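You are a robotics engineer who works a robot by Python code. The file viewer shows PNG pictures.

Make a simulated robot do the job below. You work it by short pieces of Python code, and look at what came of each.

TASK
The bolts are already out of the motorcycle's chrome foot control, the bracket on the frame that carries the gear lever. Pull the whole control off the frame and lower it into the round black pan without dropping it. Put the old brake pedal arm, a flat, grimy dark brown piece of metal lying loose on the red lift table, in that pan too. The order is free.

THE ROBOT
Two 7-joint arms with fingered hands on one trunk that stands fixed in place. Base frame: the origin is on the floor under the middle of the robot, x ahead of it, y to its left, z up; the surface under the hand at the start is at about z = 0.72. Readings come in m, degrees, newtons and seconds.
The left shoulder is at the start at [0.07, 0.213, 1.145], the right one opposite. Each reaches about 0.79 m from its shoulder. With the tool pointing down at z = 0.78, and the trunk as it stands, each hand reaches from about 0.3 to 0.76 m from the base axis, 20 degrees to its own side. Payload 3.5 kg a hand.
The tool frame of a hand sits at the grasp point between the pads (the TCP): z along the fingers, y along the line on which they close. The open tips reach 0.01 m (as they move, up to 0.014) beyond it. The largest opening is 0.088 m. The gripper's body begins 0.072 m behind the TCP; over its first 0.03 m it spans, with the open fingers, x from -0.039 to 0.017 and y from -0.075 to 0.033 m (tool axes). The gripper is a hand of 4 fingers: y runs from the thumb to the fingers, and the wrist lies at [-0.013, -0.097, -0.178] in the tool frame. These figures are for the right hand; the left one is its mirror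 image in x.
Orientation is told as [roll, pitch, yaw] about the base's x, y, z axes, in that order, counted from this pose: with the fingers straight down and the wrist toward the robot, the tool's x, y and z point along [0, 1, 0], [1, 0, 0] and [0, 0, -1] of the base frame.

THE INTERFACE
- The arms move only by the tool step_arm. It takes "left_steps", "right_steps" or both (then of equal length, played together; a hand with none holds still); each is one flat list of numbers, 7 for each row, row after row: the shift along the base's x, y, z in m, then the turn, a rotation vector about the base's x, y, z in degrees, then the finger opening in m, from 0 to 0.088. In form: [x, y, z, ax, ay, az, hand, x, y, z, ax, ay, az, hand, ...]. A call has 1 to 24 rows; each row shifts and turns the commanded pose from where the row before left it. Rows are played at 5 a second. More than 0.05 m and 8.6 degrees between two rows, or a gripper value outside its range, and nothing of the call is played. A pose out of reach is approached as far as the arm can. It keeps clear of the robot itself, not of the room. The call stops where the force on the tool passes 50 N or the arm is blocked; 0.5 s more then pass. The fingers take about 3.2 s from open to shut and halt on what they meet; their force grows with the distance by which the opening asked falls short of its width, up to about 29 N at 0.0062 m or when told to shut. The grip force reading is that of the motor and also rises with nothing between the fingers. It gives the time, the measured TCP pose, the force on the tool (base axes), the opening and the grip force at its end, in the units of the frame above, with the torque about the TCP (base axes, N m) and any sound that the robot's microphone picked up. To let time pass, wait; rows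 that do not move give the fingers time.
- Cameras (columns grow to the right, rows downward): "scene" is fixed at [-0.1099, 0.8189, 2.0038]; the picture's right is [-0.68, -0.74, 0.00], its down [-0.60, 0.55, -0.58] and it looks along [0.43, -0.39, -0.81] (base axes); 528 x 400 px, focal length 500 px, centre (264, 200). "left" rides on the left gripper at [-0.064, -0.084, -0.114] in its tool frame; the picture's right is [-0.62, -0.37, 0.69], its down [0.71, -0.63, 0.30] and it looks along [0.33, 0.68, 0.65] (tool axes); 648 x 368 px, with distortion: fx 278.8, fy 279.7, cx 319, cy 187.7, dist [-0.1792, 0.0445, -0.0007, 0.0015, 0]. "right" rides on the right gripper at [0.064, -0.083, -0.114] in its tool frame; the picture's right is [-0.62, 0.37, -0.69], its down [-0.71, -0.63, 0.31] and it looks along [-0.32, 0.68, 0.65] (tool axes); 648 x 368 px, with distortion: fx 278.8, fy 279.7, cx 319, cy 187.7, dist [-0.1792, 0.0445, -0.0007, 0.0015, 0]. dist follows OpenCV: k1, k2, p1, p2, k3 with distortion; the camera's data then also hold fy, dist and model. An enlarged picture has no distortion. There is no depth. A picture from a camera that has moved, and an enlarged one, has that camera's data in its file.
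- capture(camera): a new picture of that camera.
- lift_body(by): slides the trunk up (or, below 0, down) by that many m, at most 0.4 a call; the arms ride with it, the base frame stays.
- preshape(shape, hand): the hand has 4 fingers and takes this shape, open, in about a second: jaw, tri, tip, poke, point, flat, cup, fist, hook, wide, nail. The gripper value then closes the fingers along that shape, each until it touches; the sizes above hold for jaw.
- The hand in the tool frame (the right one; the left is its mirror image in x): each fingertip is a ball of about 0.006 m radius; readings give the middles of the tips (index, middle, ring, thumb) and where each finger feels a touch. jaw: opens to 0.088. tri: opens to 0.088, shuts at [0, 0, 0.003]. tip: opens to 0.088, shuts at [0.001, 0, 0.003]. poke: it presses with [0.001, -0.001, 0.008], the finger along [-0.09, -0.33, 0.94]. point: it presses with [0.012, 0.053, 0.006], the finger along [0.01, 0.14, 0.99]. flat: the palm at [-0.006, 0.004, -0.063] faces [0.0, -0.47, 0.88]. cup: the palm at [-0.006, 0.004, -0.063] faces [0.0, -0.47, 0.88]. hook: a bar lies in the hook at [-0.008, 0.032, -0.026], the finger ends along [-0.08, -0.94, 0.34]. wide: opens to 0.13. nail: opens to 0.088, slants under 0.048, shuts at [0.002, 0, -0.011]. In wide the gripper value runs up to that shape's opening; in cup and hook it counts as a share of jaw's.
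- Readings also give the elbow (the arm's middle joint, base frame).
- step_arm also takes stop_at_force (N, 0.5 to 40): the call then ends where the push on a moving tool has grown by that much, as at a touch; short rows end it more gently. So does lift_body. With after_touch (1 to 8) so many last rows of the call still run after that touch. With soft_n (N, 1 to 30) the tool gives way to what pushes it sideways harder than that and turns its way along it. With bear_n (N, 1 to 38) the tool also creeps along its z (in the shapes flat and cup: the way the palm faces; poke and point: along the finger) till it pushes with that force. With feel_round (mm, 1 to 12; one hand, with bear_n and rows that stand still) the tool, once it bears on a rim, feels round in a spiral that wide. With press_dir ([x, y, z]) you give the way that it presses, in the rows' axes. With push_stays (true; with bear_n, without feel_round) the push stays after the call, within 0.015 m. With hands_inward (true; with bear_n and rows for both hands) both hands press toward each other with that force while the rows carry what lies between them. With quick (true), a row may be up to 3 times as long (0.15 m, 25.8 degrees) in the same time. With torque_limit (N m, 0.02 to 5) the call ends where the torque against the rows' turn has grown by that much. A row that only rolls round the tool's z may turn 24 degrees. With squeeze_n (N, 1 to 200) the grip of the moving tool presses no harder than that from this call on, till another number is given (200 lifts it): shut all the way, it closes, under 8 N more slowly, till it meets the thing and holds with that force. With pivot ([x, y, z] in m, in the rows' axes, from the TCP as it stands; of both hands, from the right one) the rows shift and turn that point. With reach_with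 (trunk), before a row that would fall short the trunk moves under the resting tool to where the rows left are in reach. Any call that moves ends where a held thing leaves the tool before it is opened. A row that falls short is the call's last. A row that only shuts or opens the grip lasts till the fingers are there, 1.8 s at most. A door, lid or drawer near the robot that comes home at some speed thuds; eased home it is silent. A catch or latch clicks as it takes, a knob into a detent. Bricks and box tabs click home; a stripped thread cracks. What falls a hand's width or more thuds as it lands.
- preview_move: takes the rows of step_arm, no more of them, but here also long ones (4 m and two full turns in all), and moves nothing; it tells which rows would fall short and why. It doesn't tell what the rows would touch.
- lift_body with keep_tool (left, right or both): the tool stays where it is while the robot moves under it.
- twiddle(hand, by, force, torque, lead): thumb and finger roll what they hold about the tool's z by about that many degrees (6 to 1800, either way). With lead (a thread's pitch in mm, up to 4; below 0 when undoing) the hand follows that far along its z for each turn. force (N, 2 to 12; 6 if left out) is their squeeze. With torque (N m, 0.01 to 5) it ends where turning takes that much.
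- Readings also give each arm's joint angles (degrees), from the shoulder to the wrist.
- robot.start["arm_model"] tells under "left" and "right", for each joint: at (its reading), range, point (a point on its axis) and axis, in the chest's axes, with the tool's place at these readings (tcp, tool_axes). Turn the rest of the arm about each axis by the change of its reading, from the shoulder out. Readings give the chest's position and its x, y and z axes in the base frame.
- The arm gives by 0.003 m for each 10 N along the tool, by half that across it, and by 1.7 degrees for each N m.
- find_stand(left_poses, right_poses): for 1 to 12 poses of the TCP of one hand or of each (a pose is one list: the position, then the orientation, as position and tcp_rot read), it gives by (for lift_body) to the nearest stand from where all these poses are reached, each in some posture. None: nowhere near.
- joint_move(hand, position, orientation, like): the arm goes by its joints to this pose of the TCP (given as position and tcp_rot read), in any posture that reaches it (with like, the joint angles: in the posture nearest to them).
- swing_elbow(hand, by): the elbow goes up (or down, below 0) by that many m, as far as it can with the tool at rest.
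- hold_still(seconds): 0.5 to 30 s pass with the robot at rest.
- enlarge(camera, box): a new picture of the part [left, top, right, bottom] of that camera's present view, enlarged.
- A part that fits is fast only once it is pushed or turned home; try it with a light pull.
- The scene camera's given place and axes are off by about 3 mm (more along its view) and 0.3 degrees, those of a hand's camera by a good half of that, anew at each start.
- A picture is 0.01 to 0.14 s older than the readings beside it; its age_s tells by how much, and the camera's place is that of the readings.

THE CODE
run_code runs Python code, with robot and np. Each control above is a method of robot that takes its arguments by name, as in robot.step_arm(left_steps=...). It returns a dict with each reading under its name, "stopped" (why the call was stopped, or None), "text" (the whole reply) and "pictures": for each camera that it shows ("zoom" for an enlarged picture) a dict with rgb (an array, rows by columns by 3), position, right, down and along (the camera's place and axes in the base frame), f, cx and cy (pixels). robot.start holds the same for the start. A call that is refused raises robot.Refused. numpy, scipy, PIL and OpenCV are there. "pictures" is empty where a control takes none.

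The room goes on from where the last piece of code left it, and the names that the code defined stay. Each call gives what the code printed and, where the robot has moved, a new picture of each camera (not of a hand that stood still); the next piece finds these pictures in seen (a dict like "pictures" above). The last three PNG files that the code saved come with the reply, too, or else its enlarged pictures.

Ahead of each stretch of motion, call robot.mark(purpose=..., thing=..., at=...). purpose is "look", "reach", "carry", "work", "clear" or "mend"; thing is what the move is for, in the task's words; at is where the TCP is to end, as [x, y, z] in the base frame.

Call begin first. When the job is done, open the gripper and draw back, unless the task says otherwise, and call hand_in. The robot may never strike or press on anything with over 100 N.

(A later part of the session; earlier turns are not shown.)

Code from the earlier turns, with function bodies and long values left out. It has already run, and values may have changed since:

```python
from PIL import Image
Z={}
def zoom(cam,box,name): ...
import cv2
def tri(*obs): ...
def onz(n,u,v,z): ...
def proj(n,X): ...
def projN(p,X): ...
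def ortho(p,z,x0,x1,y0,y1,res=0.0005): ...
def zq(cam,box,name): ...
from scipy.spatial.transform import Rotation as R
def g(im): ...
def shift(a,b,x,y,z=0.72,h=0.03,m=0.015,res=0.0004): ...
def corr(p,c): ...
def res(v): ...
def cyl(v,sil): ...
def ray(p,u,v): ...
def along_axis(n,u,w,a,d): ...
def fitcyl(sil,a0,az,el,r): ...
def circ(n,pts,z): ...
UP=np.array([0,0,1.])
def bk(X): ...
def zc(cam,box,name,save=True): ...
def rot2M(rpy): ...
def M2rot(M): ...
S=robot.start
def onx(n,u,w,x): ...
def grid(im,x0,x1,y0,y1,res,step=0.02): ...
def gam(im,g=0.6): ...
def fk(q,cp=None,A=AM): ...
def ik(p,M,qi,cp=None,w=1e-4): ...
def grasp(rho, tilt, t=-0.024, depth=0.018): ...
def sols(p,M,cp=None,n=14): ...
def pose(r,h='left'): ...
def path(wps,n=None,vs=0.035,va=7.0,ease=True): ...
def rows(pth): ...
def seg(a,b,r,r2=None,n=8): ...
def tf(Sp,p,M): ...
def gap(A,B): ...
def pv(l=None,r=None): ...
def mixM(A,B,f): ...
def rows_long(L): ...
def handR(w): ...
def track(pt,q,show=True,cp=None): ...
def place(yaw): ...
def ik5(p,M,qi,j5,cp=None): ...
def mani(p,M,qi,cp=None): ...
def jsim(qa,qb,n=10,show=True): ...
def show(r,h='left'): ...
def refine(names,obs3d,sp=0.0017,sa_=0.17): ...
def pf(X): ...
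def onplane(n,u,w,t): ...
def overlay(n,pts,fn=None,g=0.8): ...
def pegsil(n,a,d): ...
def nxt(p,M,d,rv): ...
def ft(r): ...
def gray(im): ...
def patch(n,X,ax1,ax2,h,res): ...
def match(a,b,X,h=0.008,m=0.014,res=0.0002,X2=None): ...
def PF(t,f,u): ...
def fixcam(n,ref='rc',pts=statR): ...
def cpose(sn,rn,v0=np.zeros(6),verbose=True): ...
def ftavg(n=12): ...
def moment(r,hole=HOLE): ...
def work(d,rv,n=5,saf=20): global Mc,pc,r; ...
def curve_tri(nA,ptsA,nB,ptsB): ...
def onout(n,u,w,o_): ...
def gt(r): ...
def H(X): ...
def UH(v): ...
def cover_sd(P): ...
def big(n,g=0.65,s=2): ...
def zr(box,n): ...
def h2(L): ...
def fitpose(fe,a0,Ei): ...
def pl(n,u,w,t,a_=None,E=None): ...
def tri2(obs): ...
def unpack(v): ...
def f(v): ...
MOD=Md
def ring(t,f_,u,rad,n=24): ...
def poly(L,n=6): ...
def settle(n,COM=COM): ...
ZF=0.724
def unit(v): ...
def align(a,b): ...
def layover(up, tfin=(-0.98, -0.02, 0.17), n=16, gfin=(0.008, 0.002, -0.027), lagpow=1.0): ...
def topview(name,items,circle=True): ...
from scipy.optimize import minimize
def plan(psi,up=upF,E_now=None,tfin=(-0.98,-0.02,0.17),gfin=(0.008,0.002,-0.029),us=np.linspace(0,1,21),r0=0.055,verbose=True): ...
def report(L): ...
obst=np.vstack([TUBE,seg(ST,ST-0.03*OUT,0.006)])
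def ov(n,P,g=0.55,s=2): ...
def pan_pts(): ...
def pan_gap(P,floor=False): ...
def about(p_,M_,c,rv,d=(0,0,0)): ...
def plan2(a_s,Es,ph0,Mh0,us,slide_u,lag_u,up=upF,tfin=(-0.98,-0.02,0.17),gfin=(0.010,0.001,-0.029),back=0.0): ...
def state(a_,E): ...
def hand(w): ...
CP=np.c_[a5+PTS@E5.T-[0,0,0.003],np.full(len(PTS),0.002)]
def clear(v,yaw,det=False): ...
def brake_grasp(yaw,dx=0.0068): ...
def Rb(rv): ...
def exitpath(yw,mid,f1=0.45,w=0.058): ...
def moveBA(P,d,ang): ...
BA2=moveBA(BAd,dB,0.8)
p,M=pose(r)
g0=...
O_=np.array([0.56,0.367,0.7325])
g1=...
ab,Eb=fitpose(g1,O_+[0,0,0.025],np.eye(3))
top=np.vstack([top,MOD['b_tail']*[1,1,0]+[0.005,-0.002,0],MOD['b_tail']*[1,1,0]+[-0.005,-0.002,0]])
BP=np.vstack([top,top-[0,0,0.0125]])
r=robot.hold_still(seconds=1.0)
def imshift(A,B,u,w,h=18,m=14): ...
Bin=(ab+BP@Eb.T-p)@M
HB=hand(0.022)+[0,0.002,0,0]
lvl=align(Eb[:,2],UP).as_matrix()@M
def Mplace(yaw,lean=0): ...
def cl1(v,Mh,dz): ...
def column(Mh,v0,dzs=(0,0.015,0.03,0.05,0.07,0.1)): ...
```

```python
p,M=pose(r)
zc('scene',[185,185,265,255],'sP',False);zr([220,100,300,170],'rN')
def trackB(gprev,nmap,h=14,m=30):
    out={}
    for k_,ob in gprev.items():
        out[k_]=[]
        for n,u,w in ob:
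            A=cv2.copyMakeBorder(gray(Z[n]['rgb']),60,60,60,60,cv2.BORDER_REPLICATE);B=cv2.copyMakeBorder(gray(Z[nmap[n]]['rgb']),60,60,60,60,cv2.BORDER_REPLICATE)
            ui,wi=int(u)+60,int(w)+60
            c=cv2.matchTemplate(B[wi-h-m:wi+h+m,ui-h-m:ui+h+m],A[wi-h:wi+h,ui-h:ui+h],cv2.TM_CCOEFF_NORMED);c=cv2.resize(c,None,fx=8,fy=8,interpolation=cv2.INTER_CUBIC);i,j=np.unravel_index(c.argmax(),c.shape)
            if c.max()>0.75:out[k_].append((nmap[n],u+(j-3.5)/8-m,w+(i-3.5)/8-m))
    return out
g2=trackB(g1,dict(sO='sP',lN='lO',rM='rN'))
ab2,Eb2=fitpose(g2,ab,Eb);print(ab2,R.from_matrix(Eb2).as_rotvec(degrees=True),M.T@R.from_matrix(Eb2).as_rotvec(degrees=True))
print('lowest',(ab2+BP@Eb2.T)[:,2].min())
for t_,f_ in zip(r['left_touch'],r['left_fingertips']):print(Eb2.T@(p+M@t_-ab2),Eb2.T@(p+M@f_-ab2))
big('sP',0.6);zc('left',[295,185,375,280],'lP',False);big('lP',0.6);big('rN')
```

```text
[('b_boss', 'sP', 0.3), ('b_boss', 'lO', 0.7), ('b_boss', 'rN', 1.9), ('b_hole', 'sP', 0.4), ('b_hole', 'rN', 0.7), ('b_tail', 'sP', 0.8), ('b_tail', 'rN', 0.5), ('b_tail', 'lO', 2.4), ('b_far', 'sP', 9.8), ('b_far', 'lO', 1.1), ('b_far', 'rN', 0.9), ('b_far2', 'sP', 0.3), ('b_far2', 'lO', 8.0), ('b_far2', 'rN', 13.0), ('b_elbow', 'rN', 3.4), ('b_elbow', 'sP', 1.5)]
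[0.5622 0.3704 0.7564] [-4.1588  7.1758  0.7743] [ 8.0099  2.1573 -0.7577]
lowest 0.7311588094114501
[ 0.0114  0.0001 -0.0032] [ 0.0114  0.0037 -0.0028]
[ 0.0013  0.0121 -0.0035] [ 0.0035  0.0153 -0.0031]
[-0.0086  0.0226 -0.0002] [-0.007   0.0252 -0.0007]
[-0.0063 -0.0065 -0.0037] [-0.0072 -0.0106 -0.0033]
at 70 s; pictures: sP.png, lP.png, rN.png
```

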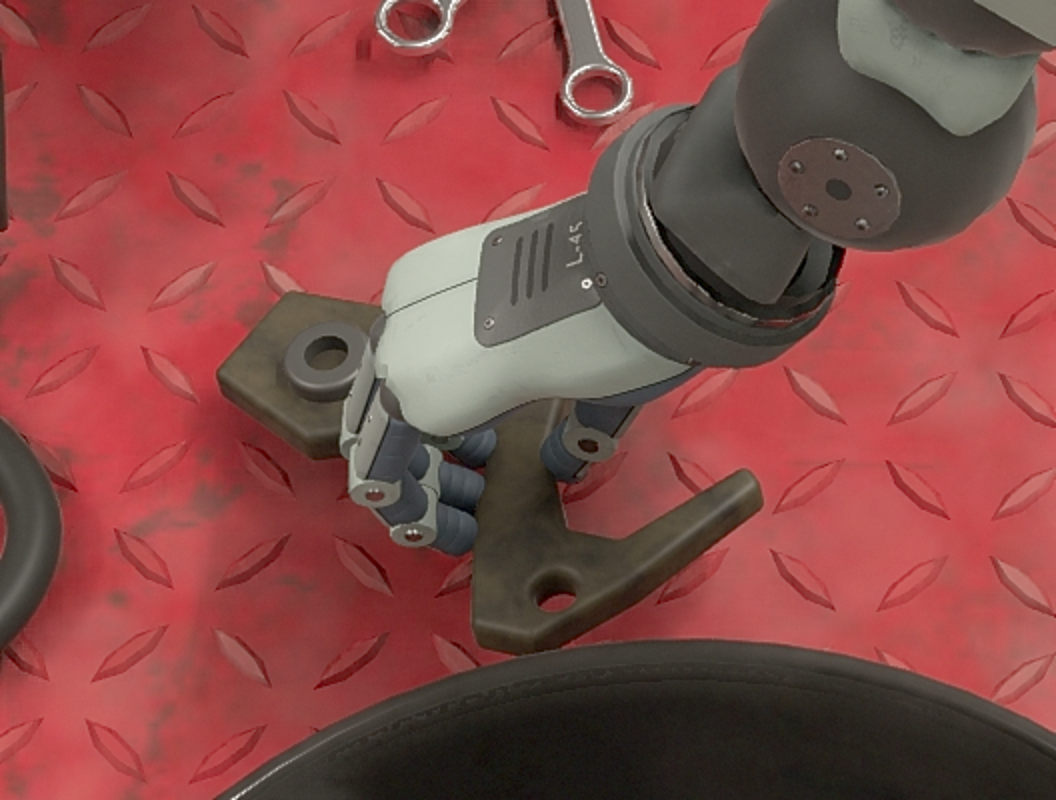

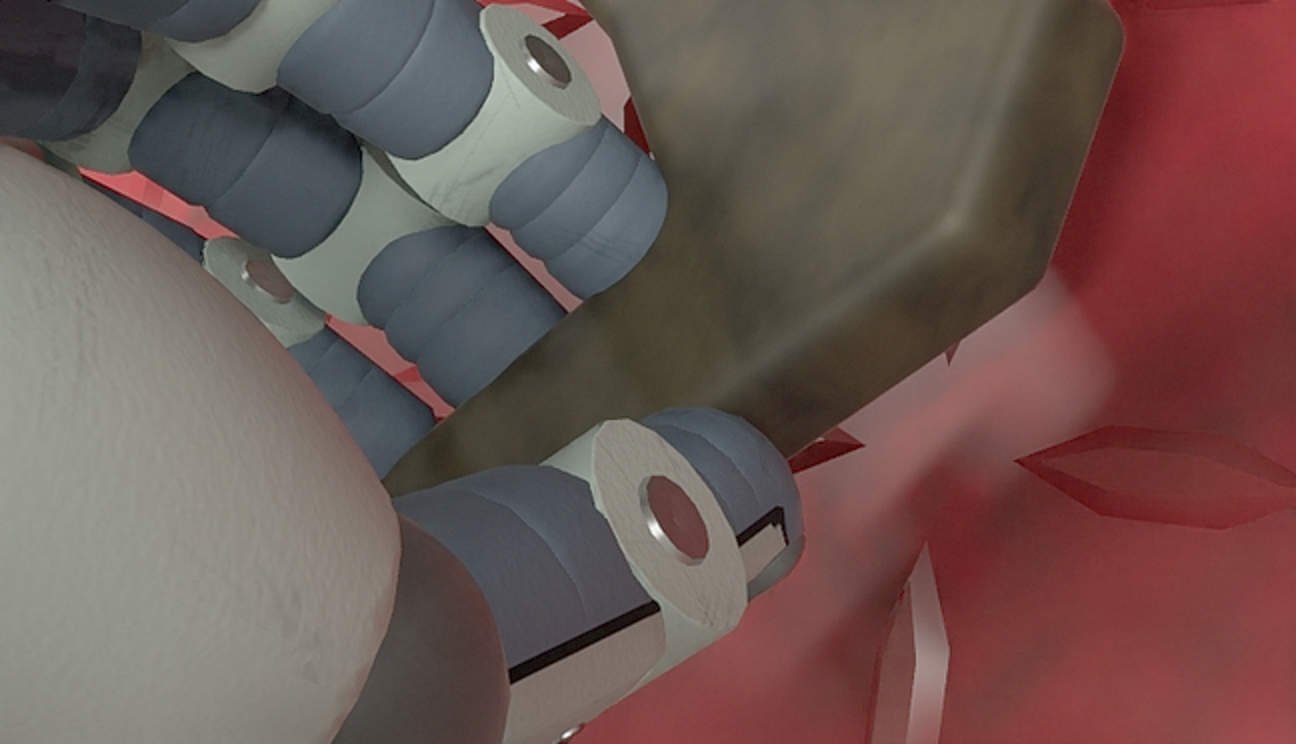

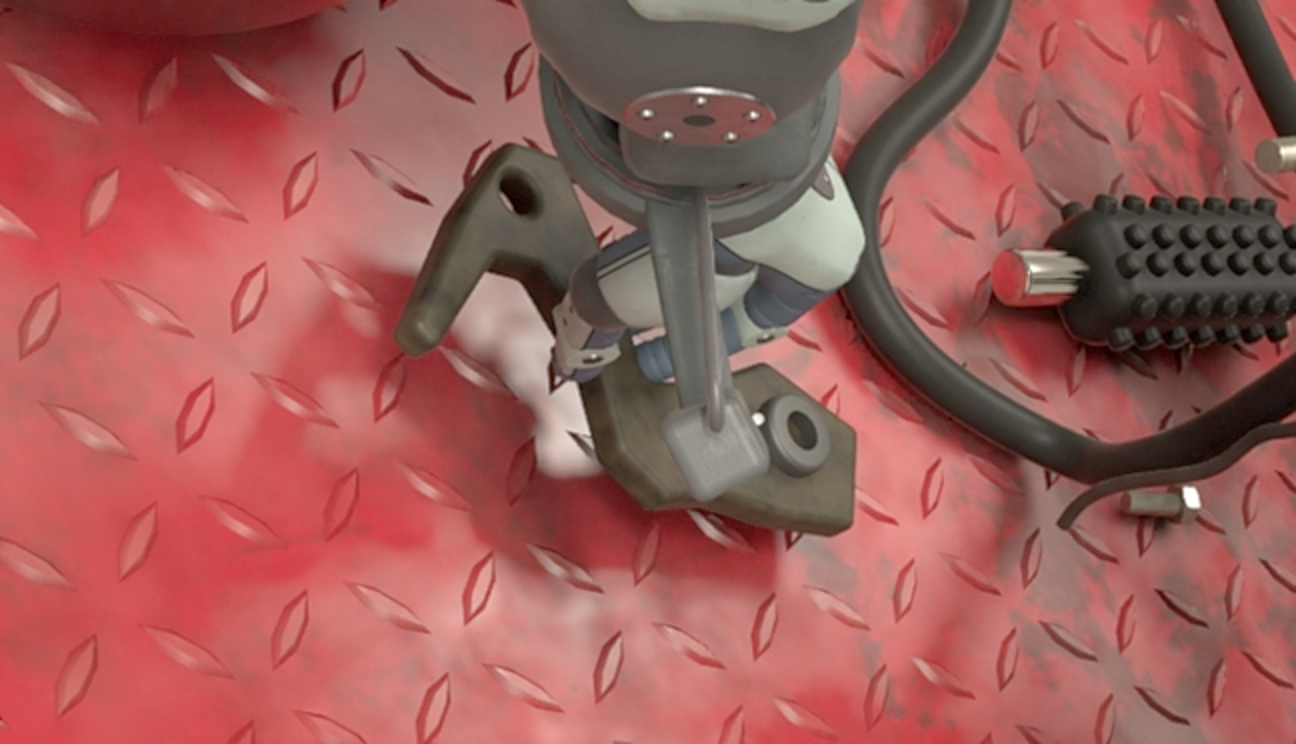

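```python
Bin=(ab2+BP@Eb2.T-p)@M;Ebin=M.T@Eb2;abin=M.T@(ab2-p);lvl=align(Eb2[:,2],UP).as_matrix()@M
cols={yaw:column(Mplace(yaw),np.array([0.35,0.42])) for yaw in (30,36,42)}
for yaw,c in cols.items():print(yaw,c.round(3).tolist())
Mh=Mplace(36);pe=np.r_[cols[36][4][:2]+[0,-0.001],0.805]
pt=path([(p,M,0),(np.array([0.55,0.36,0.82]),mixM(M,Mh,0.4),0),(np.array([0.47,0.37,0.85]),mixM(M,Mh,0.8),0),(np.array([0.37,0.393,0.845]),Mh,0),(pe,Mh,0)],n=16)
G_=np.array([[pan_gap(Bin@M_.T+p_),gap(np.c_[Bin@M_.T+p_,np.zeros(len(Bin))],CP),pan_gap(tf(HB,p_,M_)),gap(tf(HB,p_,M_),CP),gap(tf(HB,p_,M_),obst)] for p_,M_,w in zip(*pt)]);print(G_.T.round(3))
t=pv(rows(pt)+[-0.008,0.012,-0.07,0,0,0,0]);print(t)
if G_.min()>0.008 and t==['every row is in reach']:
    r=robot.step_arm(left_steps=rows(pt));show(r);pc,Mc=pe,Mh;print(pe)
    p,M=pose(r)
    zc('scene',[180,220,300,335],'sQ',False);zr([140,15,280,115],'rO');zc('left',[200,40,480,368],'lQ',False)
    for n in ['sQ','rO','lQ']:ov(n,np.vstack([Bin@M.T+p,CP[:,:3],pan_pts()]))
```

```text
30 [[0.337, 0.425, 0.008], [0.335, 0.418, 0.007], [0.336, 0.414, 0.008], [0.342, 0.414, 0.011], [0.347, 0.412, 0.011], [0.342, 0.4, 0.02]]
36 [[0.341, 0.426, 0.009], [0.344, 0.417, 0.007], [0.345, 0.414, 0.009], [0.349, 0.416, 0.013], [0.353, 0.413, 0.014], [0.352, 0.403, 0.02]]
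42 [[0.343, 0.429, 0.009], [0.351, 0.417, 0.006], [0.354, 0.415, 0.009], [0.353, 0.414, 0.014], [0.356, 0.411, 0.017], [0.356, 0.405, 0.02]]
[[0.051 0.044 0.036 0.032 0.028 0.023 0.022 0.026 0.031 0.035 0.038 0.038 0.033 0.023 0.013 0.012 0.014]
 [0.08  0.079 0.08  0.081 0.082 0.081 0.078 0.077 0.064 0.057 0.055 0.046 0.04  0.03  0.022 0.017 0.015]
 [0.056 0.061 0.067 0.066 0.063 0.056 0.046 0.036 0.032 0.032 0.037 0.042 0.044 0.043 0.044 0.046 0.048]
 [0.095 0.101 0.103 0.104 0.105 0.102 0.097 0.091 0.086 0.074 0.069 0.064 0.053 0.041 0.03  0.023 0.018]
 [0.085 0.081 0.079 0.071 0.064 0.064 0.074 0.093 0.118 0.145 0.17  0.193 0.211 0.225 0.236 0.244 0.25 ]]
['every row is in reach']
t 73.3 stopped None
  left_position [0.3522, 0.4114, 0.8065]
  left_tcp_rot [-1.9, -7.5, 36.4]
  left_contact_force [-0.4, 0.0, -4.0]
  left_wrist_torque [0.01, 0.09, -0.01]
  left_width 0.0159
  left_grasp_force 29.2
  left_shape jaw
  left_fingertips [[-0.0079, 0.011, 0.0019], [0.0088, 0.0149, 0.0032], [0.023, 0.0182, 0.0004], [-0.0006, -0.0116, 0.0014]]
  left_touch [[-0.01, 0.0092, 0.0039], [0.0108, 0.0121, 0.0027], [0.0232, 0.0138, 0.0014], [-0.0002, -0.0078, 0.0008]]
  left_joint angles [136.7, 55.2, -19.5, 134.0, 0.1, 59.0, -25.7]
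  left_elbow [0.2003, 0.4629, 1.2421]
  left joints allow a turn about the tool's z of [0.0, 0.0]
  chest position [0.0027, 0.0015, 1.1452]
[0.3534 0.4124 0.805 ]
at 73 s; pictures: scene, left, sQ.png, rO.png, lQ.png
```

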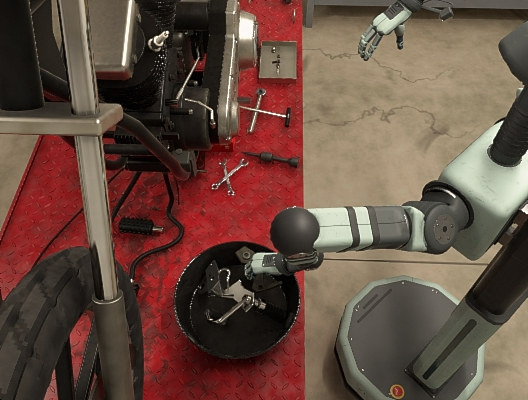

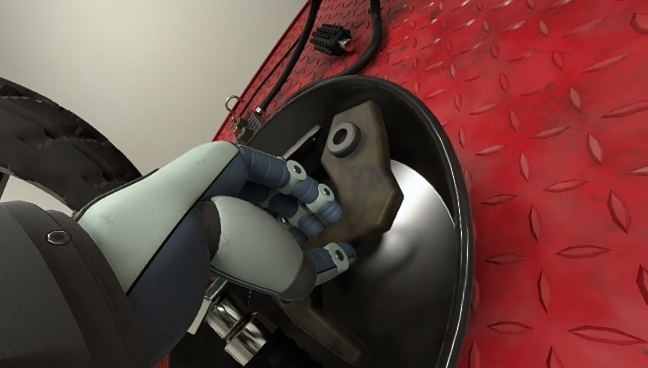

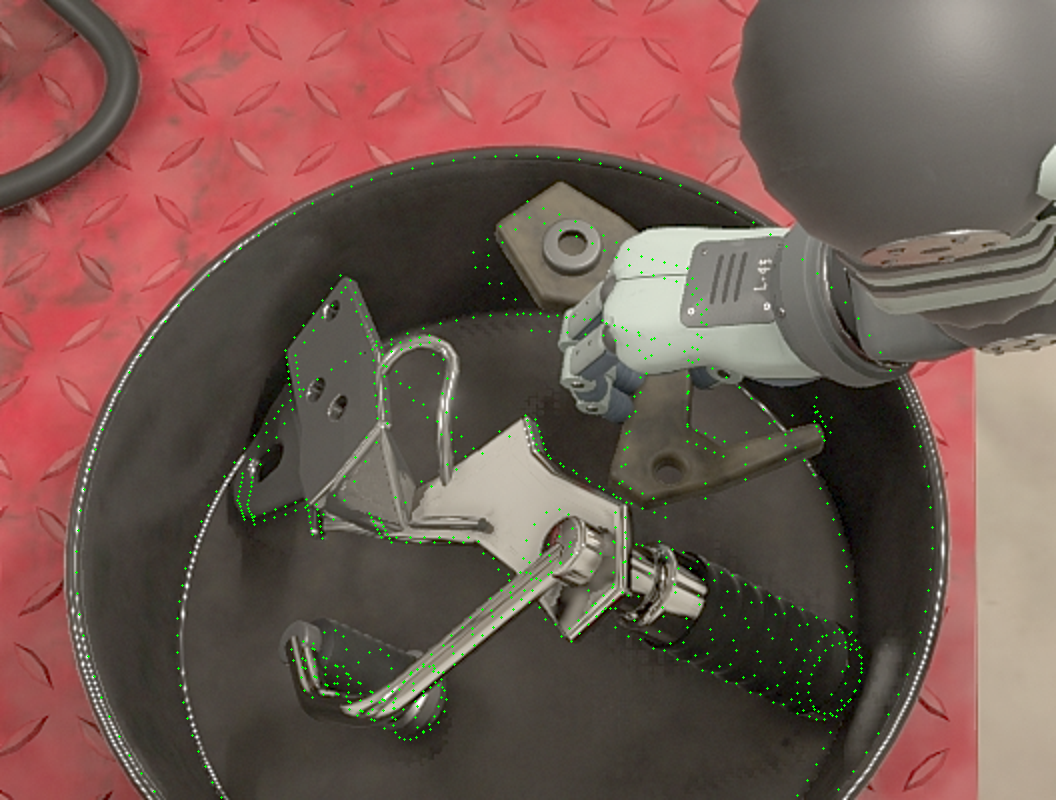

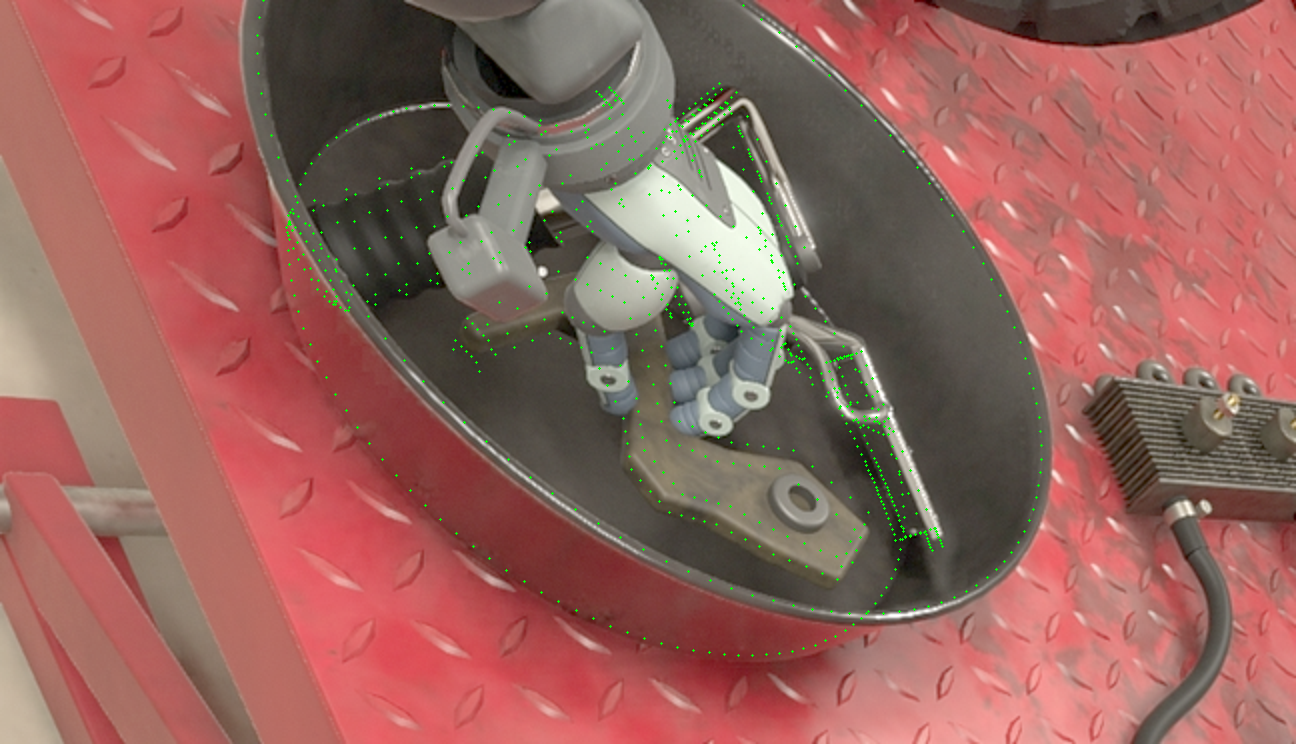

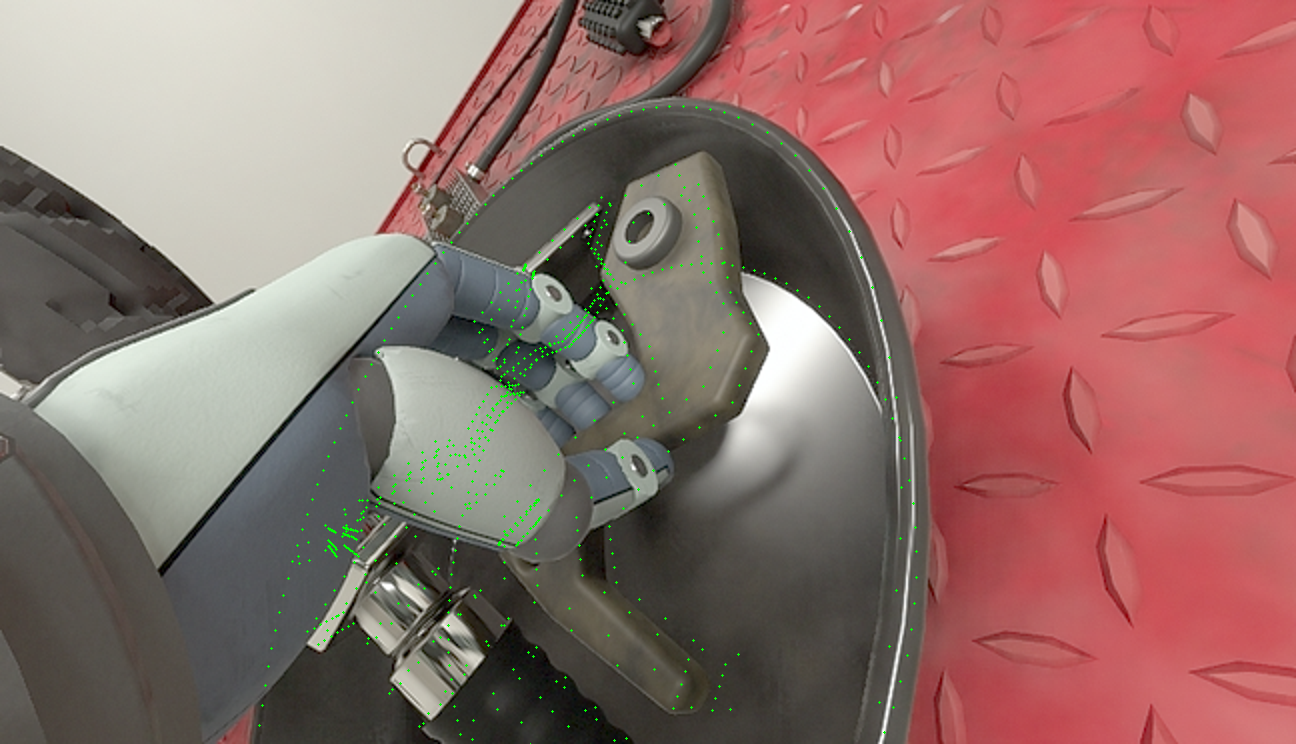

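```python
g3={'b_boss':h2([('sQ',573,241),('lQ',640,226),('rO',801,498)]),'b_hole':h2([('sQ',667,468)]),'b_tail':h2([('sQ',816,434),('rO',475,328),('lQ',680,697)]),
'b_far':h2([('sQ',560,182),('lQ',702,153),('rO',840,576)]),'b_far2':h2([('sQ',496,229),('lQ',628,184),('rO',868,526)])}
ab3,Eb3=fitpose(g3,p+M@abin,M@Ebin);print(ab3,R.from_matrix(Eb3).as_rotvec(degrees=True))
for t_ in r['left_touch']:print(Eb3.T@(p+M@t_-ab3))
for nm,o in [('idx PIP',h2([('rO',752,396),('lQ',555,293)])),('idx DIP',h2([('rO',716,424),('lQ',612,337)]))]:print(nm,M.T@(tri(*o)[0]-p))
def hand2(w):
    h=w/2+0.006;H_=hand(w)
    return np.vstack([H_]+[np.vstack([seg([x,0.031,-0.058],[x,0.026+0.42*h,-0.028],0.008,n=4),seg([x,0.026+0.42*h,-0.028],[x,0.013+0.8*h,-0.008],0.007,n=4)]) for x in (-0.005,0.009,0.023)])
HB=hand2(0.02)
Bin=(ab3+BP@Eb3.T-p)@M;Ebin=M.T@Eb3;abin=M.T@(ab3-p);lvl0=align(Eb3[:,2],UP).as_matrix()@M
for dy in (0,4,8,12):
    Mh=Rb([0,0,dy])@lvl0;print(dy,M2rot(Mh).round(1),column(Mh,np.array([0.35,0.42]),(0,0.01,0.02,0.035,0.05,0.07)).round(3).tolist())
print('tcp z at touch',ZF-(Bin@Mh.T)[:,2].min())
```

```text
[('b_boss', 'sQ', 1.0), ('b_boss', 'lQ', 0.5), ('b_boss', 'rO', 0.5), ('b_hole', 'sQ', 1.6), ('b_tail', 'sQ', 0.8), ('b_tail', 'rO', 0.8), ('b_tail', 'lQ', 0.9), ('b_far', 'sQ', 0.8), ('b_far', 'lQ', 1.3), ('b_far', 'rO', 1.2), ('b_far2', 'sQ', 0.6), ('b_far2', 'lQ', 0.5), ('b_far2', 'rO', 1.4)]
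[0.354  0.4128 0.8094] [  2.5504  -1.1083 -16.0267]
[ 0.0124 -0.0006 -0.0053]
[-0.0024  0.0143 -0.005 ]
[-0.0113  0.0232 -0.0042]
[-0.0059 -0.0082 -0.0042]
idx PIP [-0.017   0.0284 -0.0277]
idx DIP [-0.0155  0.0208 -0.008 ]
0 [-2.9 -4.9 36.5] [[0.341, 0.429, 0.007], [0.333, 0.422, 0.008], [0.334, 0.416, 0.006], [0.334, 0.412, 0.008], [0.341, 0.414, 0.01], [0.346, 0.412, 0.011]]
4 [-2.9 -4.9 40.5] [[0.34, 0.426, 0.009], [0.337, 0.422, 0.008], [0.34, 0.415, 0.007], [0.34, 0.413, 0.009], [0.344, 0.413, 0.011], [0.351, 0.413, 0.013]]
8 [-2.9 -4.9 44.5] [[0.344, 0.427, 0.011], [0.339, 0.423, 0.007], [0.345, 0.415, 0.007], [0.346, 0.413, 0.009], [0.347, 0.412, 0.012], [0.347, 0.408, 0.015]]
12 [-2.9 -4.9 48.5] [[0.346, 0.429, 0.011], [0.351, 0.419, 0.007], [0.352, 0.415, 0.007], [0.353, 0.414, 0.009], [0.352, 0.411, 0.011], [0.353, 0.41, 0.017]]
tcp z at touch 0.7337420445698571
at 73 s; pictures: none, as the robot has not moved
```

```python
Mh=Rb([0,0,8])@lvl0
W_=[(pc,Mc,0),(np.array([0.350,0.4125,0.787]),mixM(Mc,Mh,0.7),0),(np.array([0.347,0.4135,0.77]),Mh,0),(np.array([0.3455,0.416,0.756]),Mh,0),(np.array([0.344,0.421,0.746]),Mh,0),(np.array([0.3435,0.4255,0.739]),Mh,0)]+[(np.array([0.3435,0.426,0.739-0.002*i]),Mh,0) for i in range(1,6)]
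print([cl1(w[0][:2],w[1],w[0][2]-0.735).round(3).tolist() for w in W_[:7]])
t=pv(rows_long(W_));print(t)
if t==['every row is in reach']:
    robot.mark(purpose='carry',thing='old brake pedal arm',at=[0.3435,0.426,0.733])
    r=robot.step_arm(left_steps=rows_long(W_),stop_at_force=3.5);show(r)
    p,M=pose(r);P=Bin@M.T+p;print('lowest',P[:,2].min(),'highest underside',P[len(P)//2:,2].max())
    zc('scene',[180,220,300,335],'sR',False);zr([140,15,280,115],'rP');zc('left',[200,40,480,368],'lR',False)
    for n in ['sR','rP','lR']:ov(n,np.vstack([P,CP[:,:3],pan_pts()]))
```

```text
[[0.007, 0.015, 0.047, 0.014], [0.009, 0.014, 0.041, 0.01], [0.009, 0.016, 0.036, 0.009], [0.008, 0.02, 0.031, 0.006], [0.008, 0.022, 0.023, 0.006], [0.01, 0.025, 0.018, 0.009], [0.01, 0.025, 0.017, 0.01]]
['every row is in reach']
t 77.5 stopped stopped in row 10 (left hand): the force on the tool changed by as much as was asked; the commanded pose now lies on the row's line, as far along as the tool got
  left_position [0.341, 0.4267, 0.7339]
  left_tcp_rot [-3.0, -4.8, 44.6]
  left_contact_force [0.4, -1.5, 0.5]
  left_wrist_torque [-0.03, 0.24, 0.03]
  left_width 0.0155
  left_grasp_force 29.3
  left_shape jaw
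  left_fingertips [[-0.0112, 0.0105, 0.0023], [0.0082, 0.014, 0.002], [0.0223, 0.0162, 0.0013], [-0.0039, -0.013, 0.0011]]
  left_touch [[-0.0139, 0.0082, 0.0049], [0.0082, 0.0107, 0.0018], [0.0227, 0.0118, 0.0009], [-0.0039, -0.0103, 0.0019]]
  left_joint angles [114.3, 57.9, -4.8, 122.9, 3.1, 59.9, -14.8]
  left_elbow [0.2259, 0.4629, 1.18]
  left joints allow a turn about the tool's z of [0.0, 0.0]
  chest position [0.0035, -0.0, 1.1422]
lowest 0.7240193887623358 highest underside 0.7242839674812234
at 78 s; pictures: scene, left, sR.png, rP.png, lR.png
```

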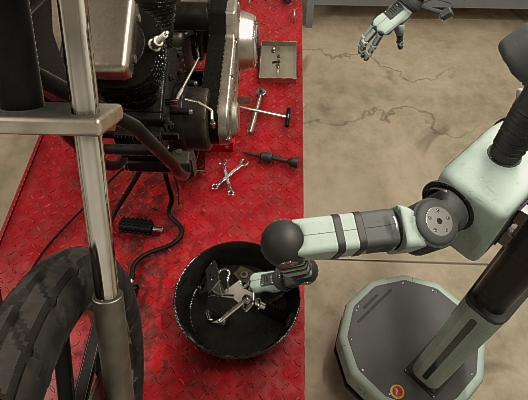

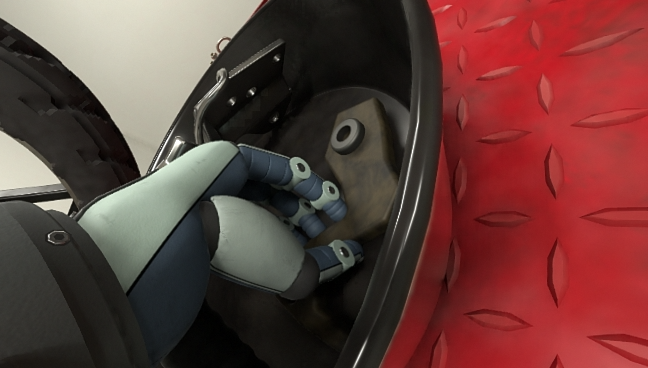

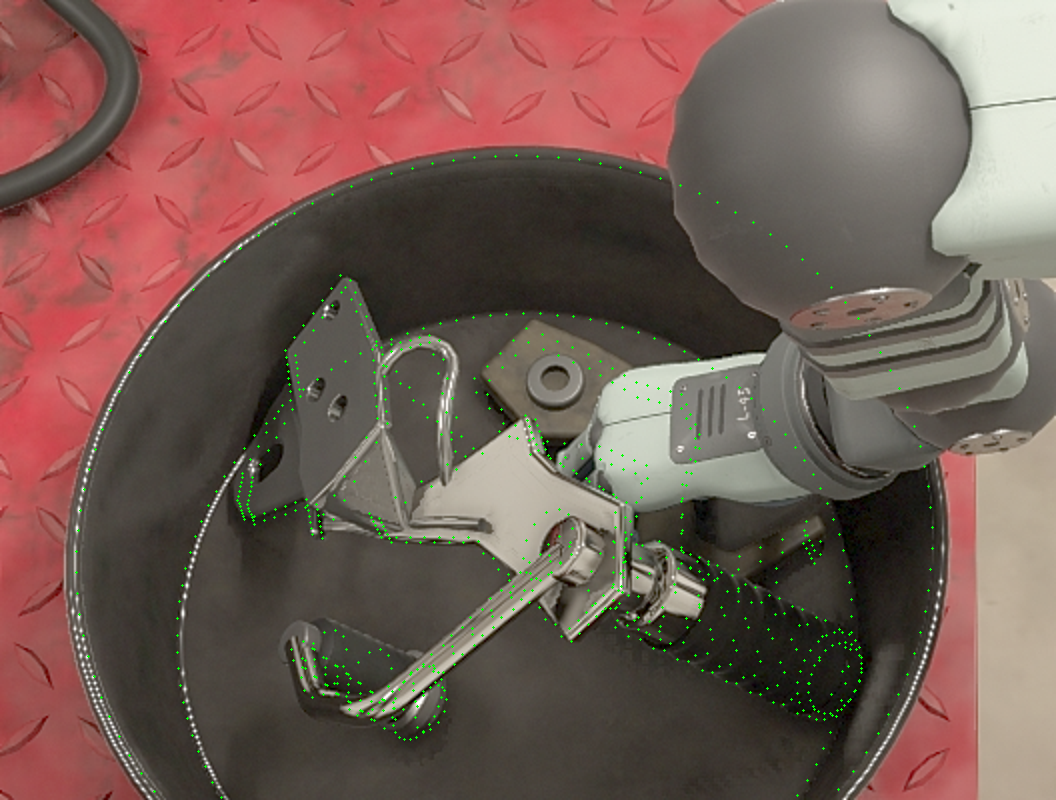

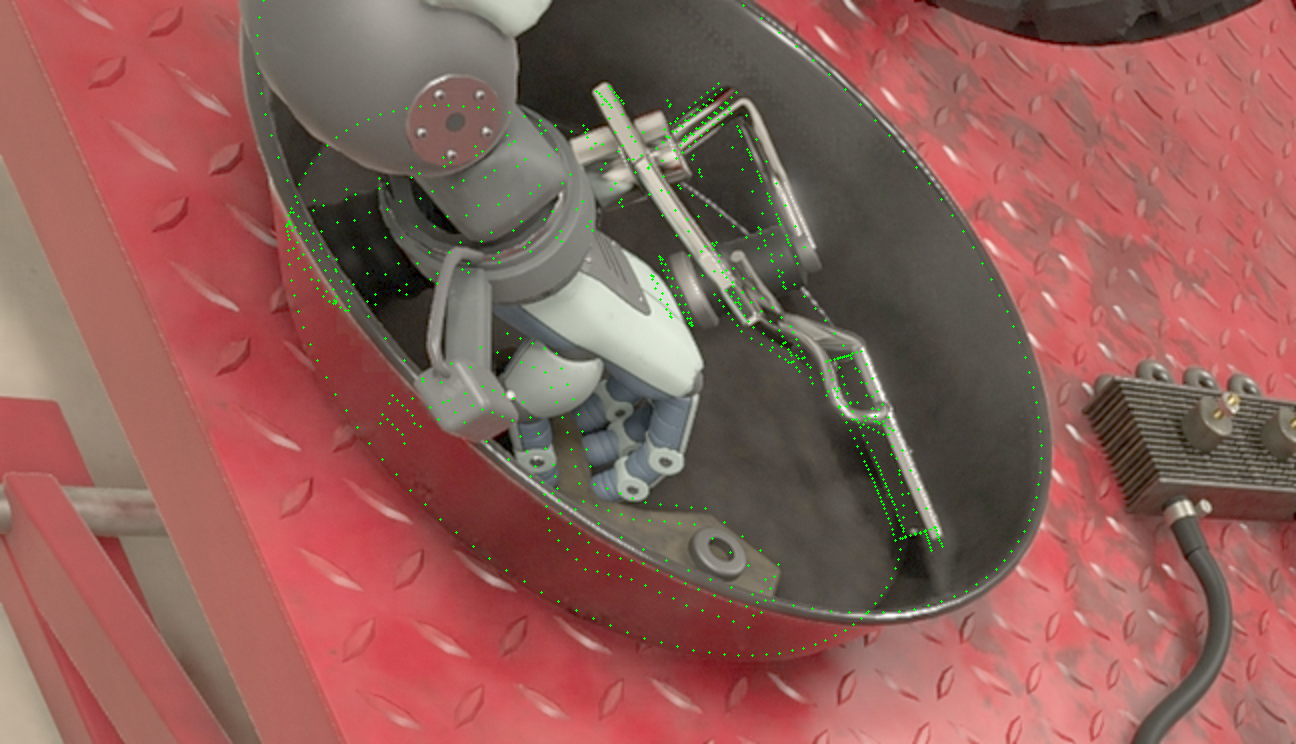

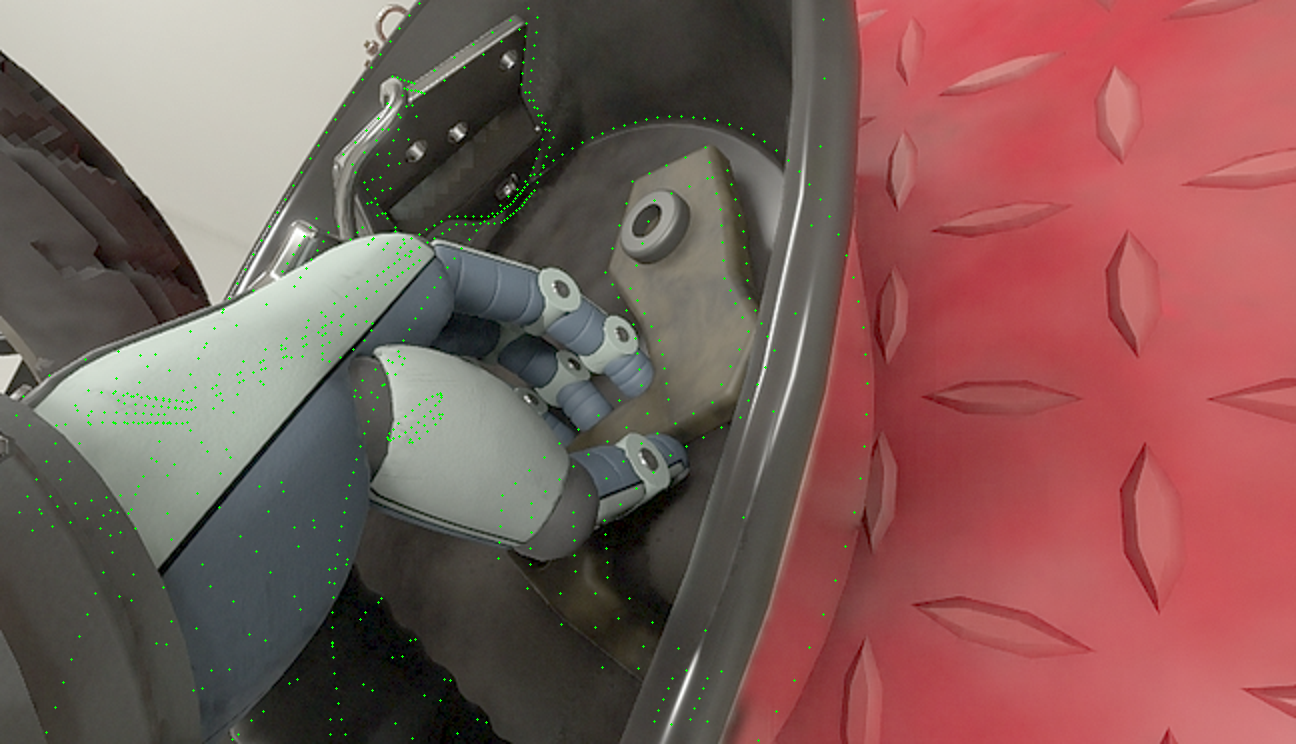

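```python
Mend=rot2M([0,0,35]);pend=np.array([0.39,0.34,0.96])
WP=[(p,M,0.03),(p+[0,-0.005,0.011],M,0.03),(p+[0,-0.022,0.035],M,0.03),(p+[0.008,-0.04,0.1],M,0.03),(pend,Mend,0.07)]
first=[(p,M,0.03),WP[1],(p+[0,-0.013,0.022],M,0.03),WP[2]]
pt=path(WP[2:],n=9);allp=first+list(zip(*pt))[1:]
G_=np.array([[pan_gap(tf(hand2(w),p_,M_)),gap(tf(hand2(w),p_,M_),CP)] for p_,M_,w in allp]);print(G_.T.round(3))
rw=[0,0,0,0,0,0,0.03]+rows_long(allp);t=pv(rw);print(t)
if G_.min()>0.002 and t==['every row is in reach']:
    robot.mark(purpose='clear',thing='old brake pedal arm',at=pend.tolist())
    r=robot.step_arm(left_steps=rw[:7]);show(r)
    if r['left_width']>0.026 and abs(r['left_grasp_force'])<2:
        r=robot.step_arm(left_steps=rw[7:]);print(r['text'])
        zc('scene',[160,225,320,365],'sS',False);zr([130,0,290,105],'rQ')
        for n in ['sS','rQ']:ov(n,pan_pts())
        now=robot.capture(camera='scene')['pictures']['scene']['rgb']
        Image.fromarray(np.hstack([S['pictures']['scene']['rgb'][:,80:330],now[:,80:330]])).resize((1250,1000),Image.BICUBIC).save('cmp.png')
```

```text
[[0.014 0.022 0.027 0.023 0.023 0.024 0.025 0.036 0.057 0.082 0.106 0.127 0.14 ]
 [0.009 0.007 0.008 0.016 0.022 0.029 0.041 0.057 0.077 0.101 0.124 0.145 0.16 ]]
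['left hand would fall short: row 10 (row 10: joint 4 at its end (1 is at the shoulder); short by 0.01 m and 1.0 degrees; another posture of the arm reaches the last pose; with reach_with the robot looks for a place from which the rows are in reach)']
at 78 s; pictures: scene
```

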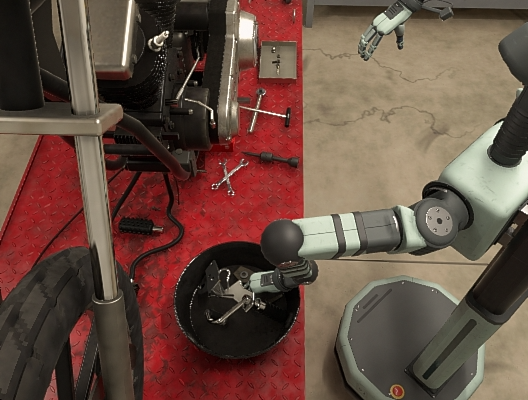

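```python
Mend=rot2M([0,0,44]);pend=np.array([0.425,0.365,0.95])
WP=[(p,M,0.03),(p+[0,-0.005,0.011],M,0.03),(p+[0.002,-0.022,0.035],M,0.03),(p+[0.022,-0.036,0.1],M,0.03),(pend,Mend,0.088)]
first=[(p,M,0.03),WP[1],(p+[0,-0.013,0.022],M,0.03),WP[2]]
pt=path(WP[2:],n=9);allp=first+list(zip(*pt))[1:]
G_=np.array([[pan_gap(tf(hand2(w),p_,M_)),gap(tf(hand2(w),p_,M_),CP)] for p_,M_,w in allp]);print(G_.T.round(3))
rw=[0,0,0,0,0,0,0.03]+rows_long(allp);t=pv(rw);print(t)
if G_.min()>0.002 and t==['every row is in reach']:
    robot.mark(purpose='clear',thing='old brake pedal arm',at=pend.tolist())
    r=robot.step_arm(left_steps=rw[:7]);show(r)
    if r['left_width']>0.026 and abs(r['left_grasp_force'])<2:
        r=robot.step_arm(left_steps=rw[7:]);print(r['text'])
        zc('scene',[160,225,320,365],'sS',False);zr([130,0,290,105],'rQ')
        for n in ['sS','rQ']:ov(n,pan_pts())
        now=robot.capture(camera='scene')['pictures']['scene']['rgb']
        Image.fromarray(np.hstack([S['pictures']['scene']['rgb'][:,80:330],now[:,80:330]])).resize((1250,1000),Image.BICUBIC).save('cmp.png')
```

```text
[[0.014 0.022 0.027 0.023 0.025 0.027 0.029 0.036 0.054 0.076 0.099 0.119 0.133]
 [0.009 0.007 0.008 0.016 0.019 0.024 0.033 0.048 0.067 0.091 0.109 0.127 0.14 ]]
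['every row is in reach']
t 79.1 stopped None
  left_position [0.3415, 0.4258, 0.7359]
  left_tcp_rot [-2.8, -4.9, 44.7]
  left_contact_force [0.9, 0.0, 1.9]
  left_mean force [-0.02, 0.18, 0.83]
  left_wrist_torque [-0.07, 0.01, 0.01]
  left_width 0.0306
  left_grasp_force 0.0
  left_shape jaw
  left_fingertips [[-0.0044, 0.0213, 0.0038], [0.0094, 0.0213, 0.003], [0.0235, 0.0208, -0.0003], [0.0005, -0.0223, 0.0017]]
  left_touch [None, None, None, [-0.0036, -0.0251, 0.01]]
  left_joint angles [114.2, 58.1, -3.9, 123.0, 4.5, 60.2, -14.1]
  left_elbow [0.2257, 0.4637, 1.1766]
  left joints allow a turn about the tool's z of [0.0, 0.0]
  chest position [0.0032, -0.0004, 1.1423]
time_s: 82.1
left_position: [0.4252, 0.3643, 0.9523]
left_tcp_rot: [-0.1, -0.2, 44.1]
left_contact_force: [-0.3, 0.3, 0.0]
left_wrist_torque: [0.02, -0.02, 0.01]
left_width: 0.0793
left_grasp_force: 0.0
left_shape: jaw
left_fingertips: [[-0.0061, 0.0445, 0.0044], [0.009, 0.046, 0.0032], [0.0224, 0.046, 0.0003], [-0.0003, -0.047, 0.0017]]
left_joint angles: [151.8, 43.4, 18.4, 131.5, 62.9, 16.9, 21.6]
left_elbow: [0.1985, 0.4085, 1.3288]
right_position: [0.4408, -0.0817, 1.2097]
right_tcp_rot: [-0.1, -0.2, 70.0]
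right_contact_force: [-0.3, -0.2, 0.9]
right_wrist_torque: [-0.02, -0.01, 0.04]
right_width: 0.0878
right_grasp_force: 0.0
right_shape: jaw
right_fingertips: [[0.0052, 0.0486, 0.0025], [-0.0082, 0.0502, 0.0029], [-0.0229, 0.0499, -0.0004], [-0.0002, -0.0502, 0.001]]
right_joint angles: [151.2, 34.9, 62.5, 96.5, 44.2, -50.2, -71.1]
right_elbow: [0.2029, -0.3606, 1.3622]
left joints allow a turn about the tool's z of: [240.0, -200.0]
trunk travel left (down, up): [-0.707, 0.133]
chest position: [0.0032, -0.0002, 1.142]
chest axes: [[1.0, 0.0, -0.0025], [0.0, 1.0, -0.0007], [0.0025, 0.0007, 1.0]]
at 82 s; pictures: scene, left, sS.png, rQ.png, cmp.png
```

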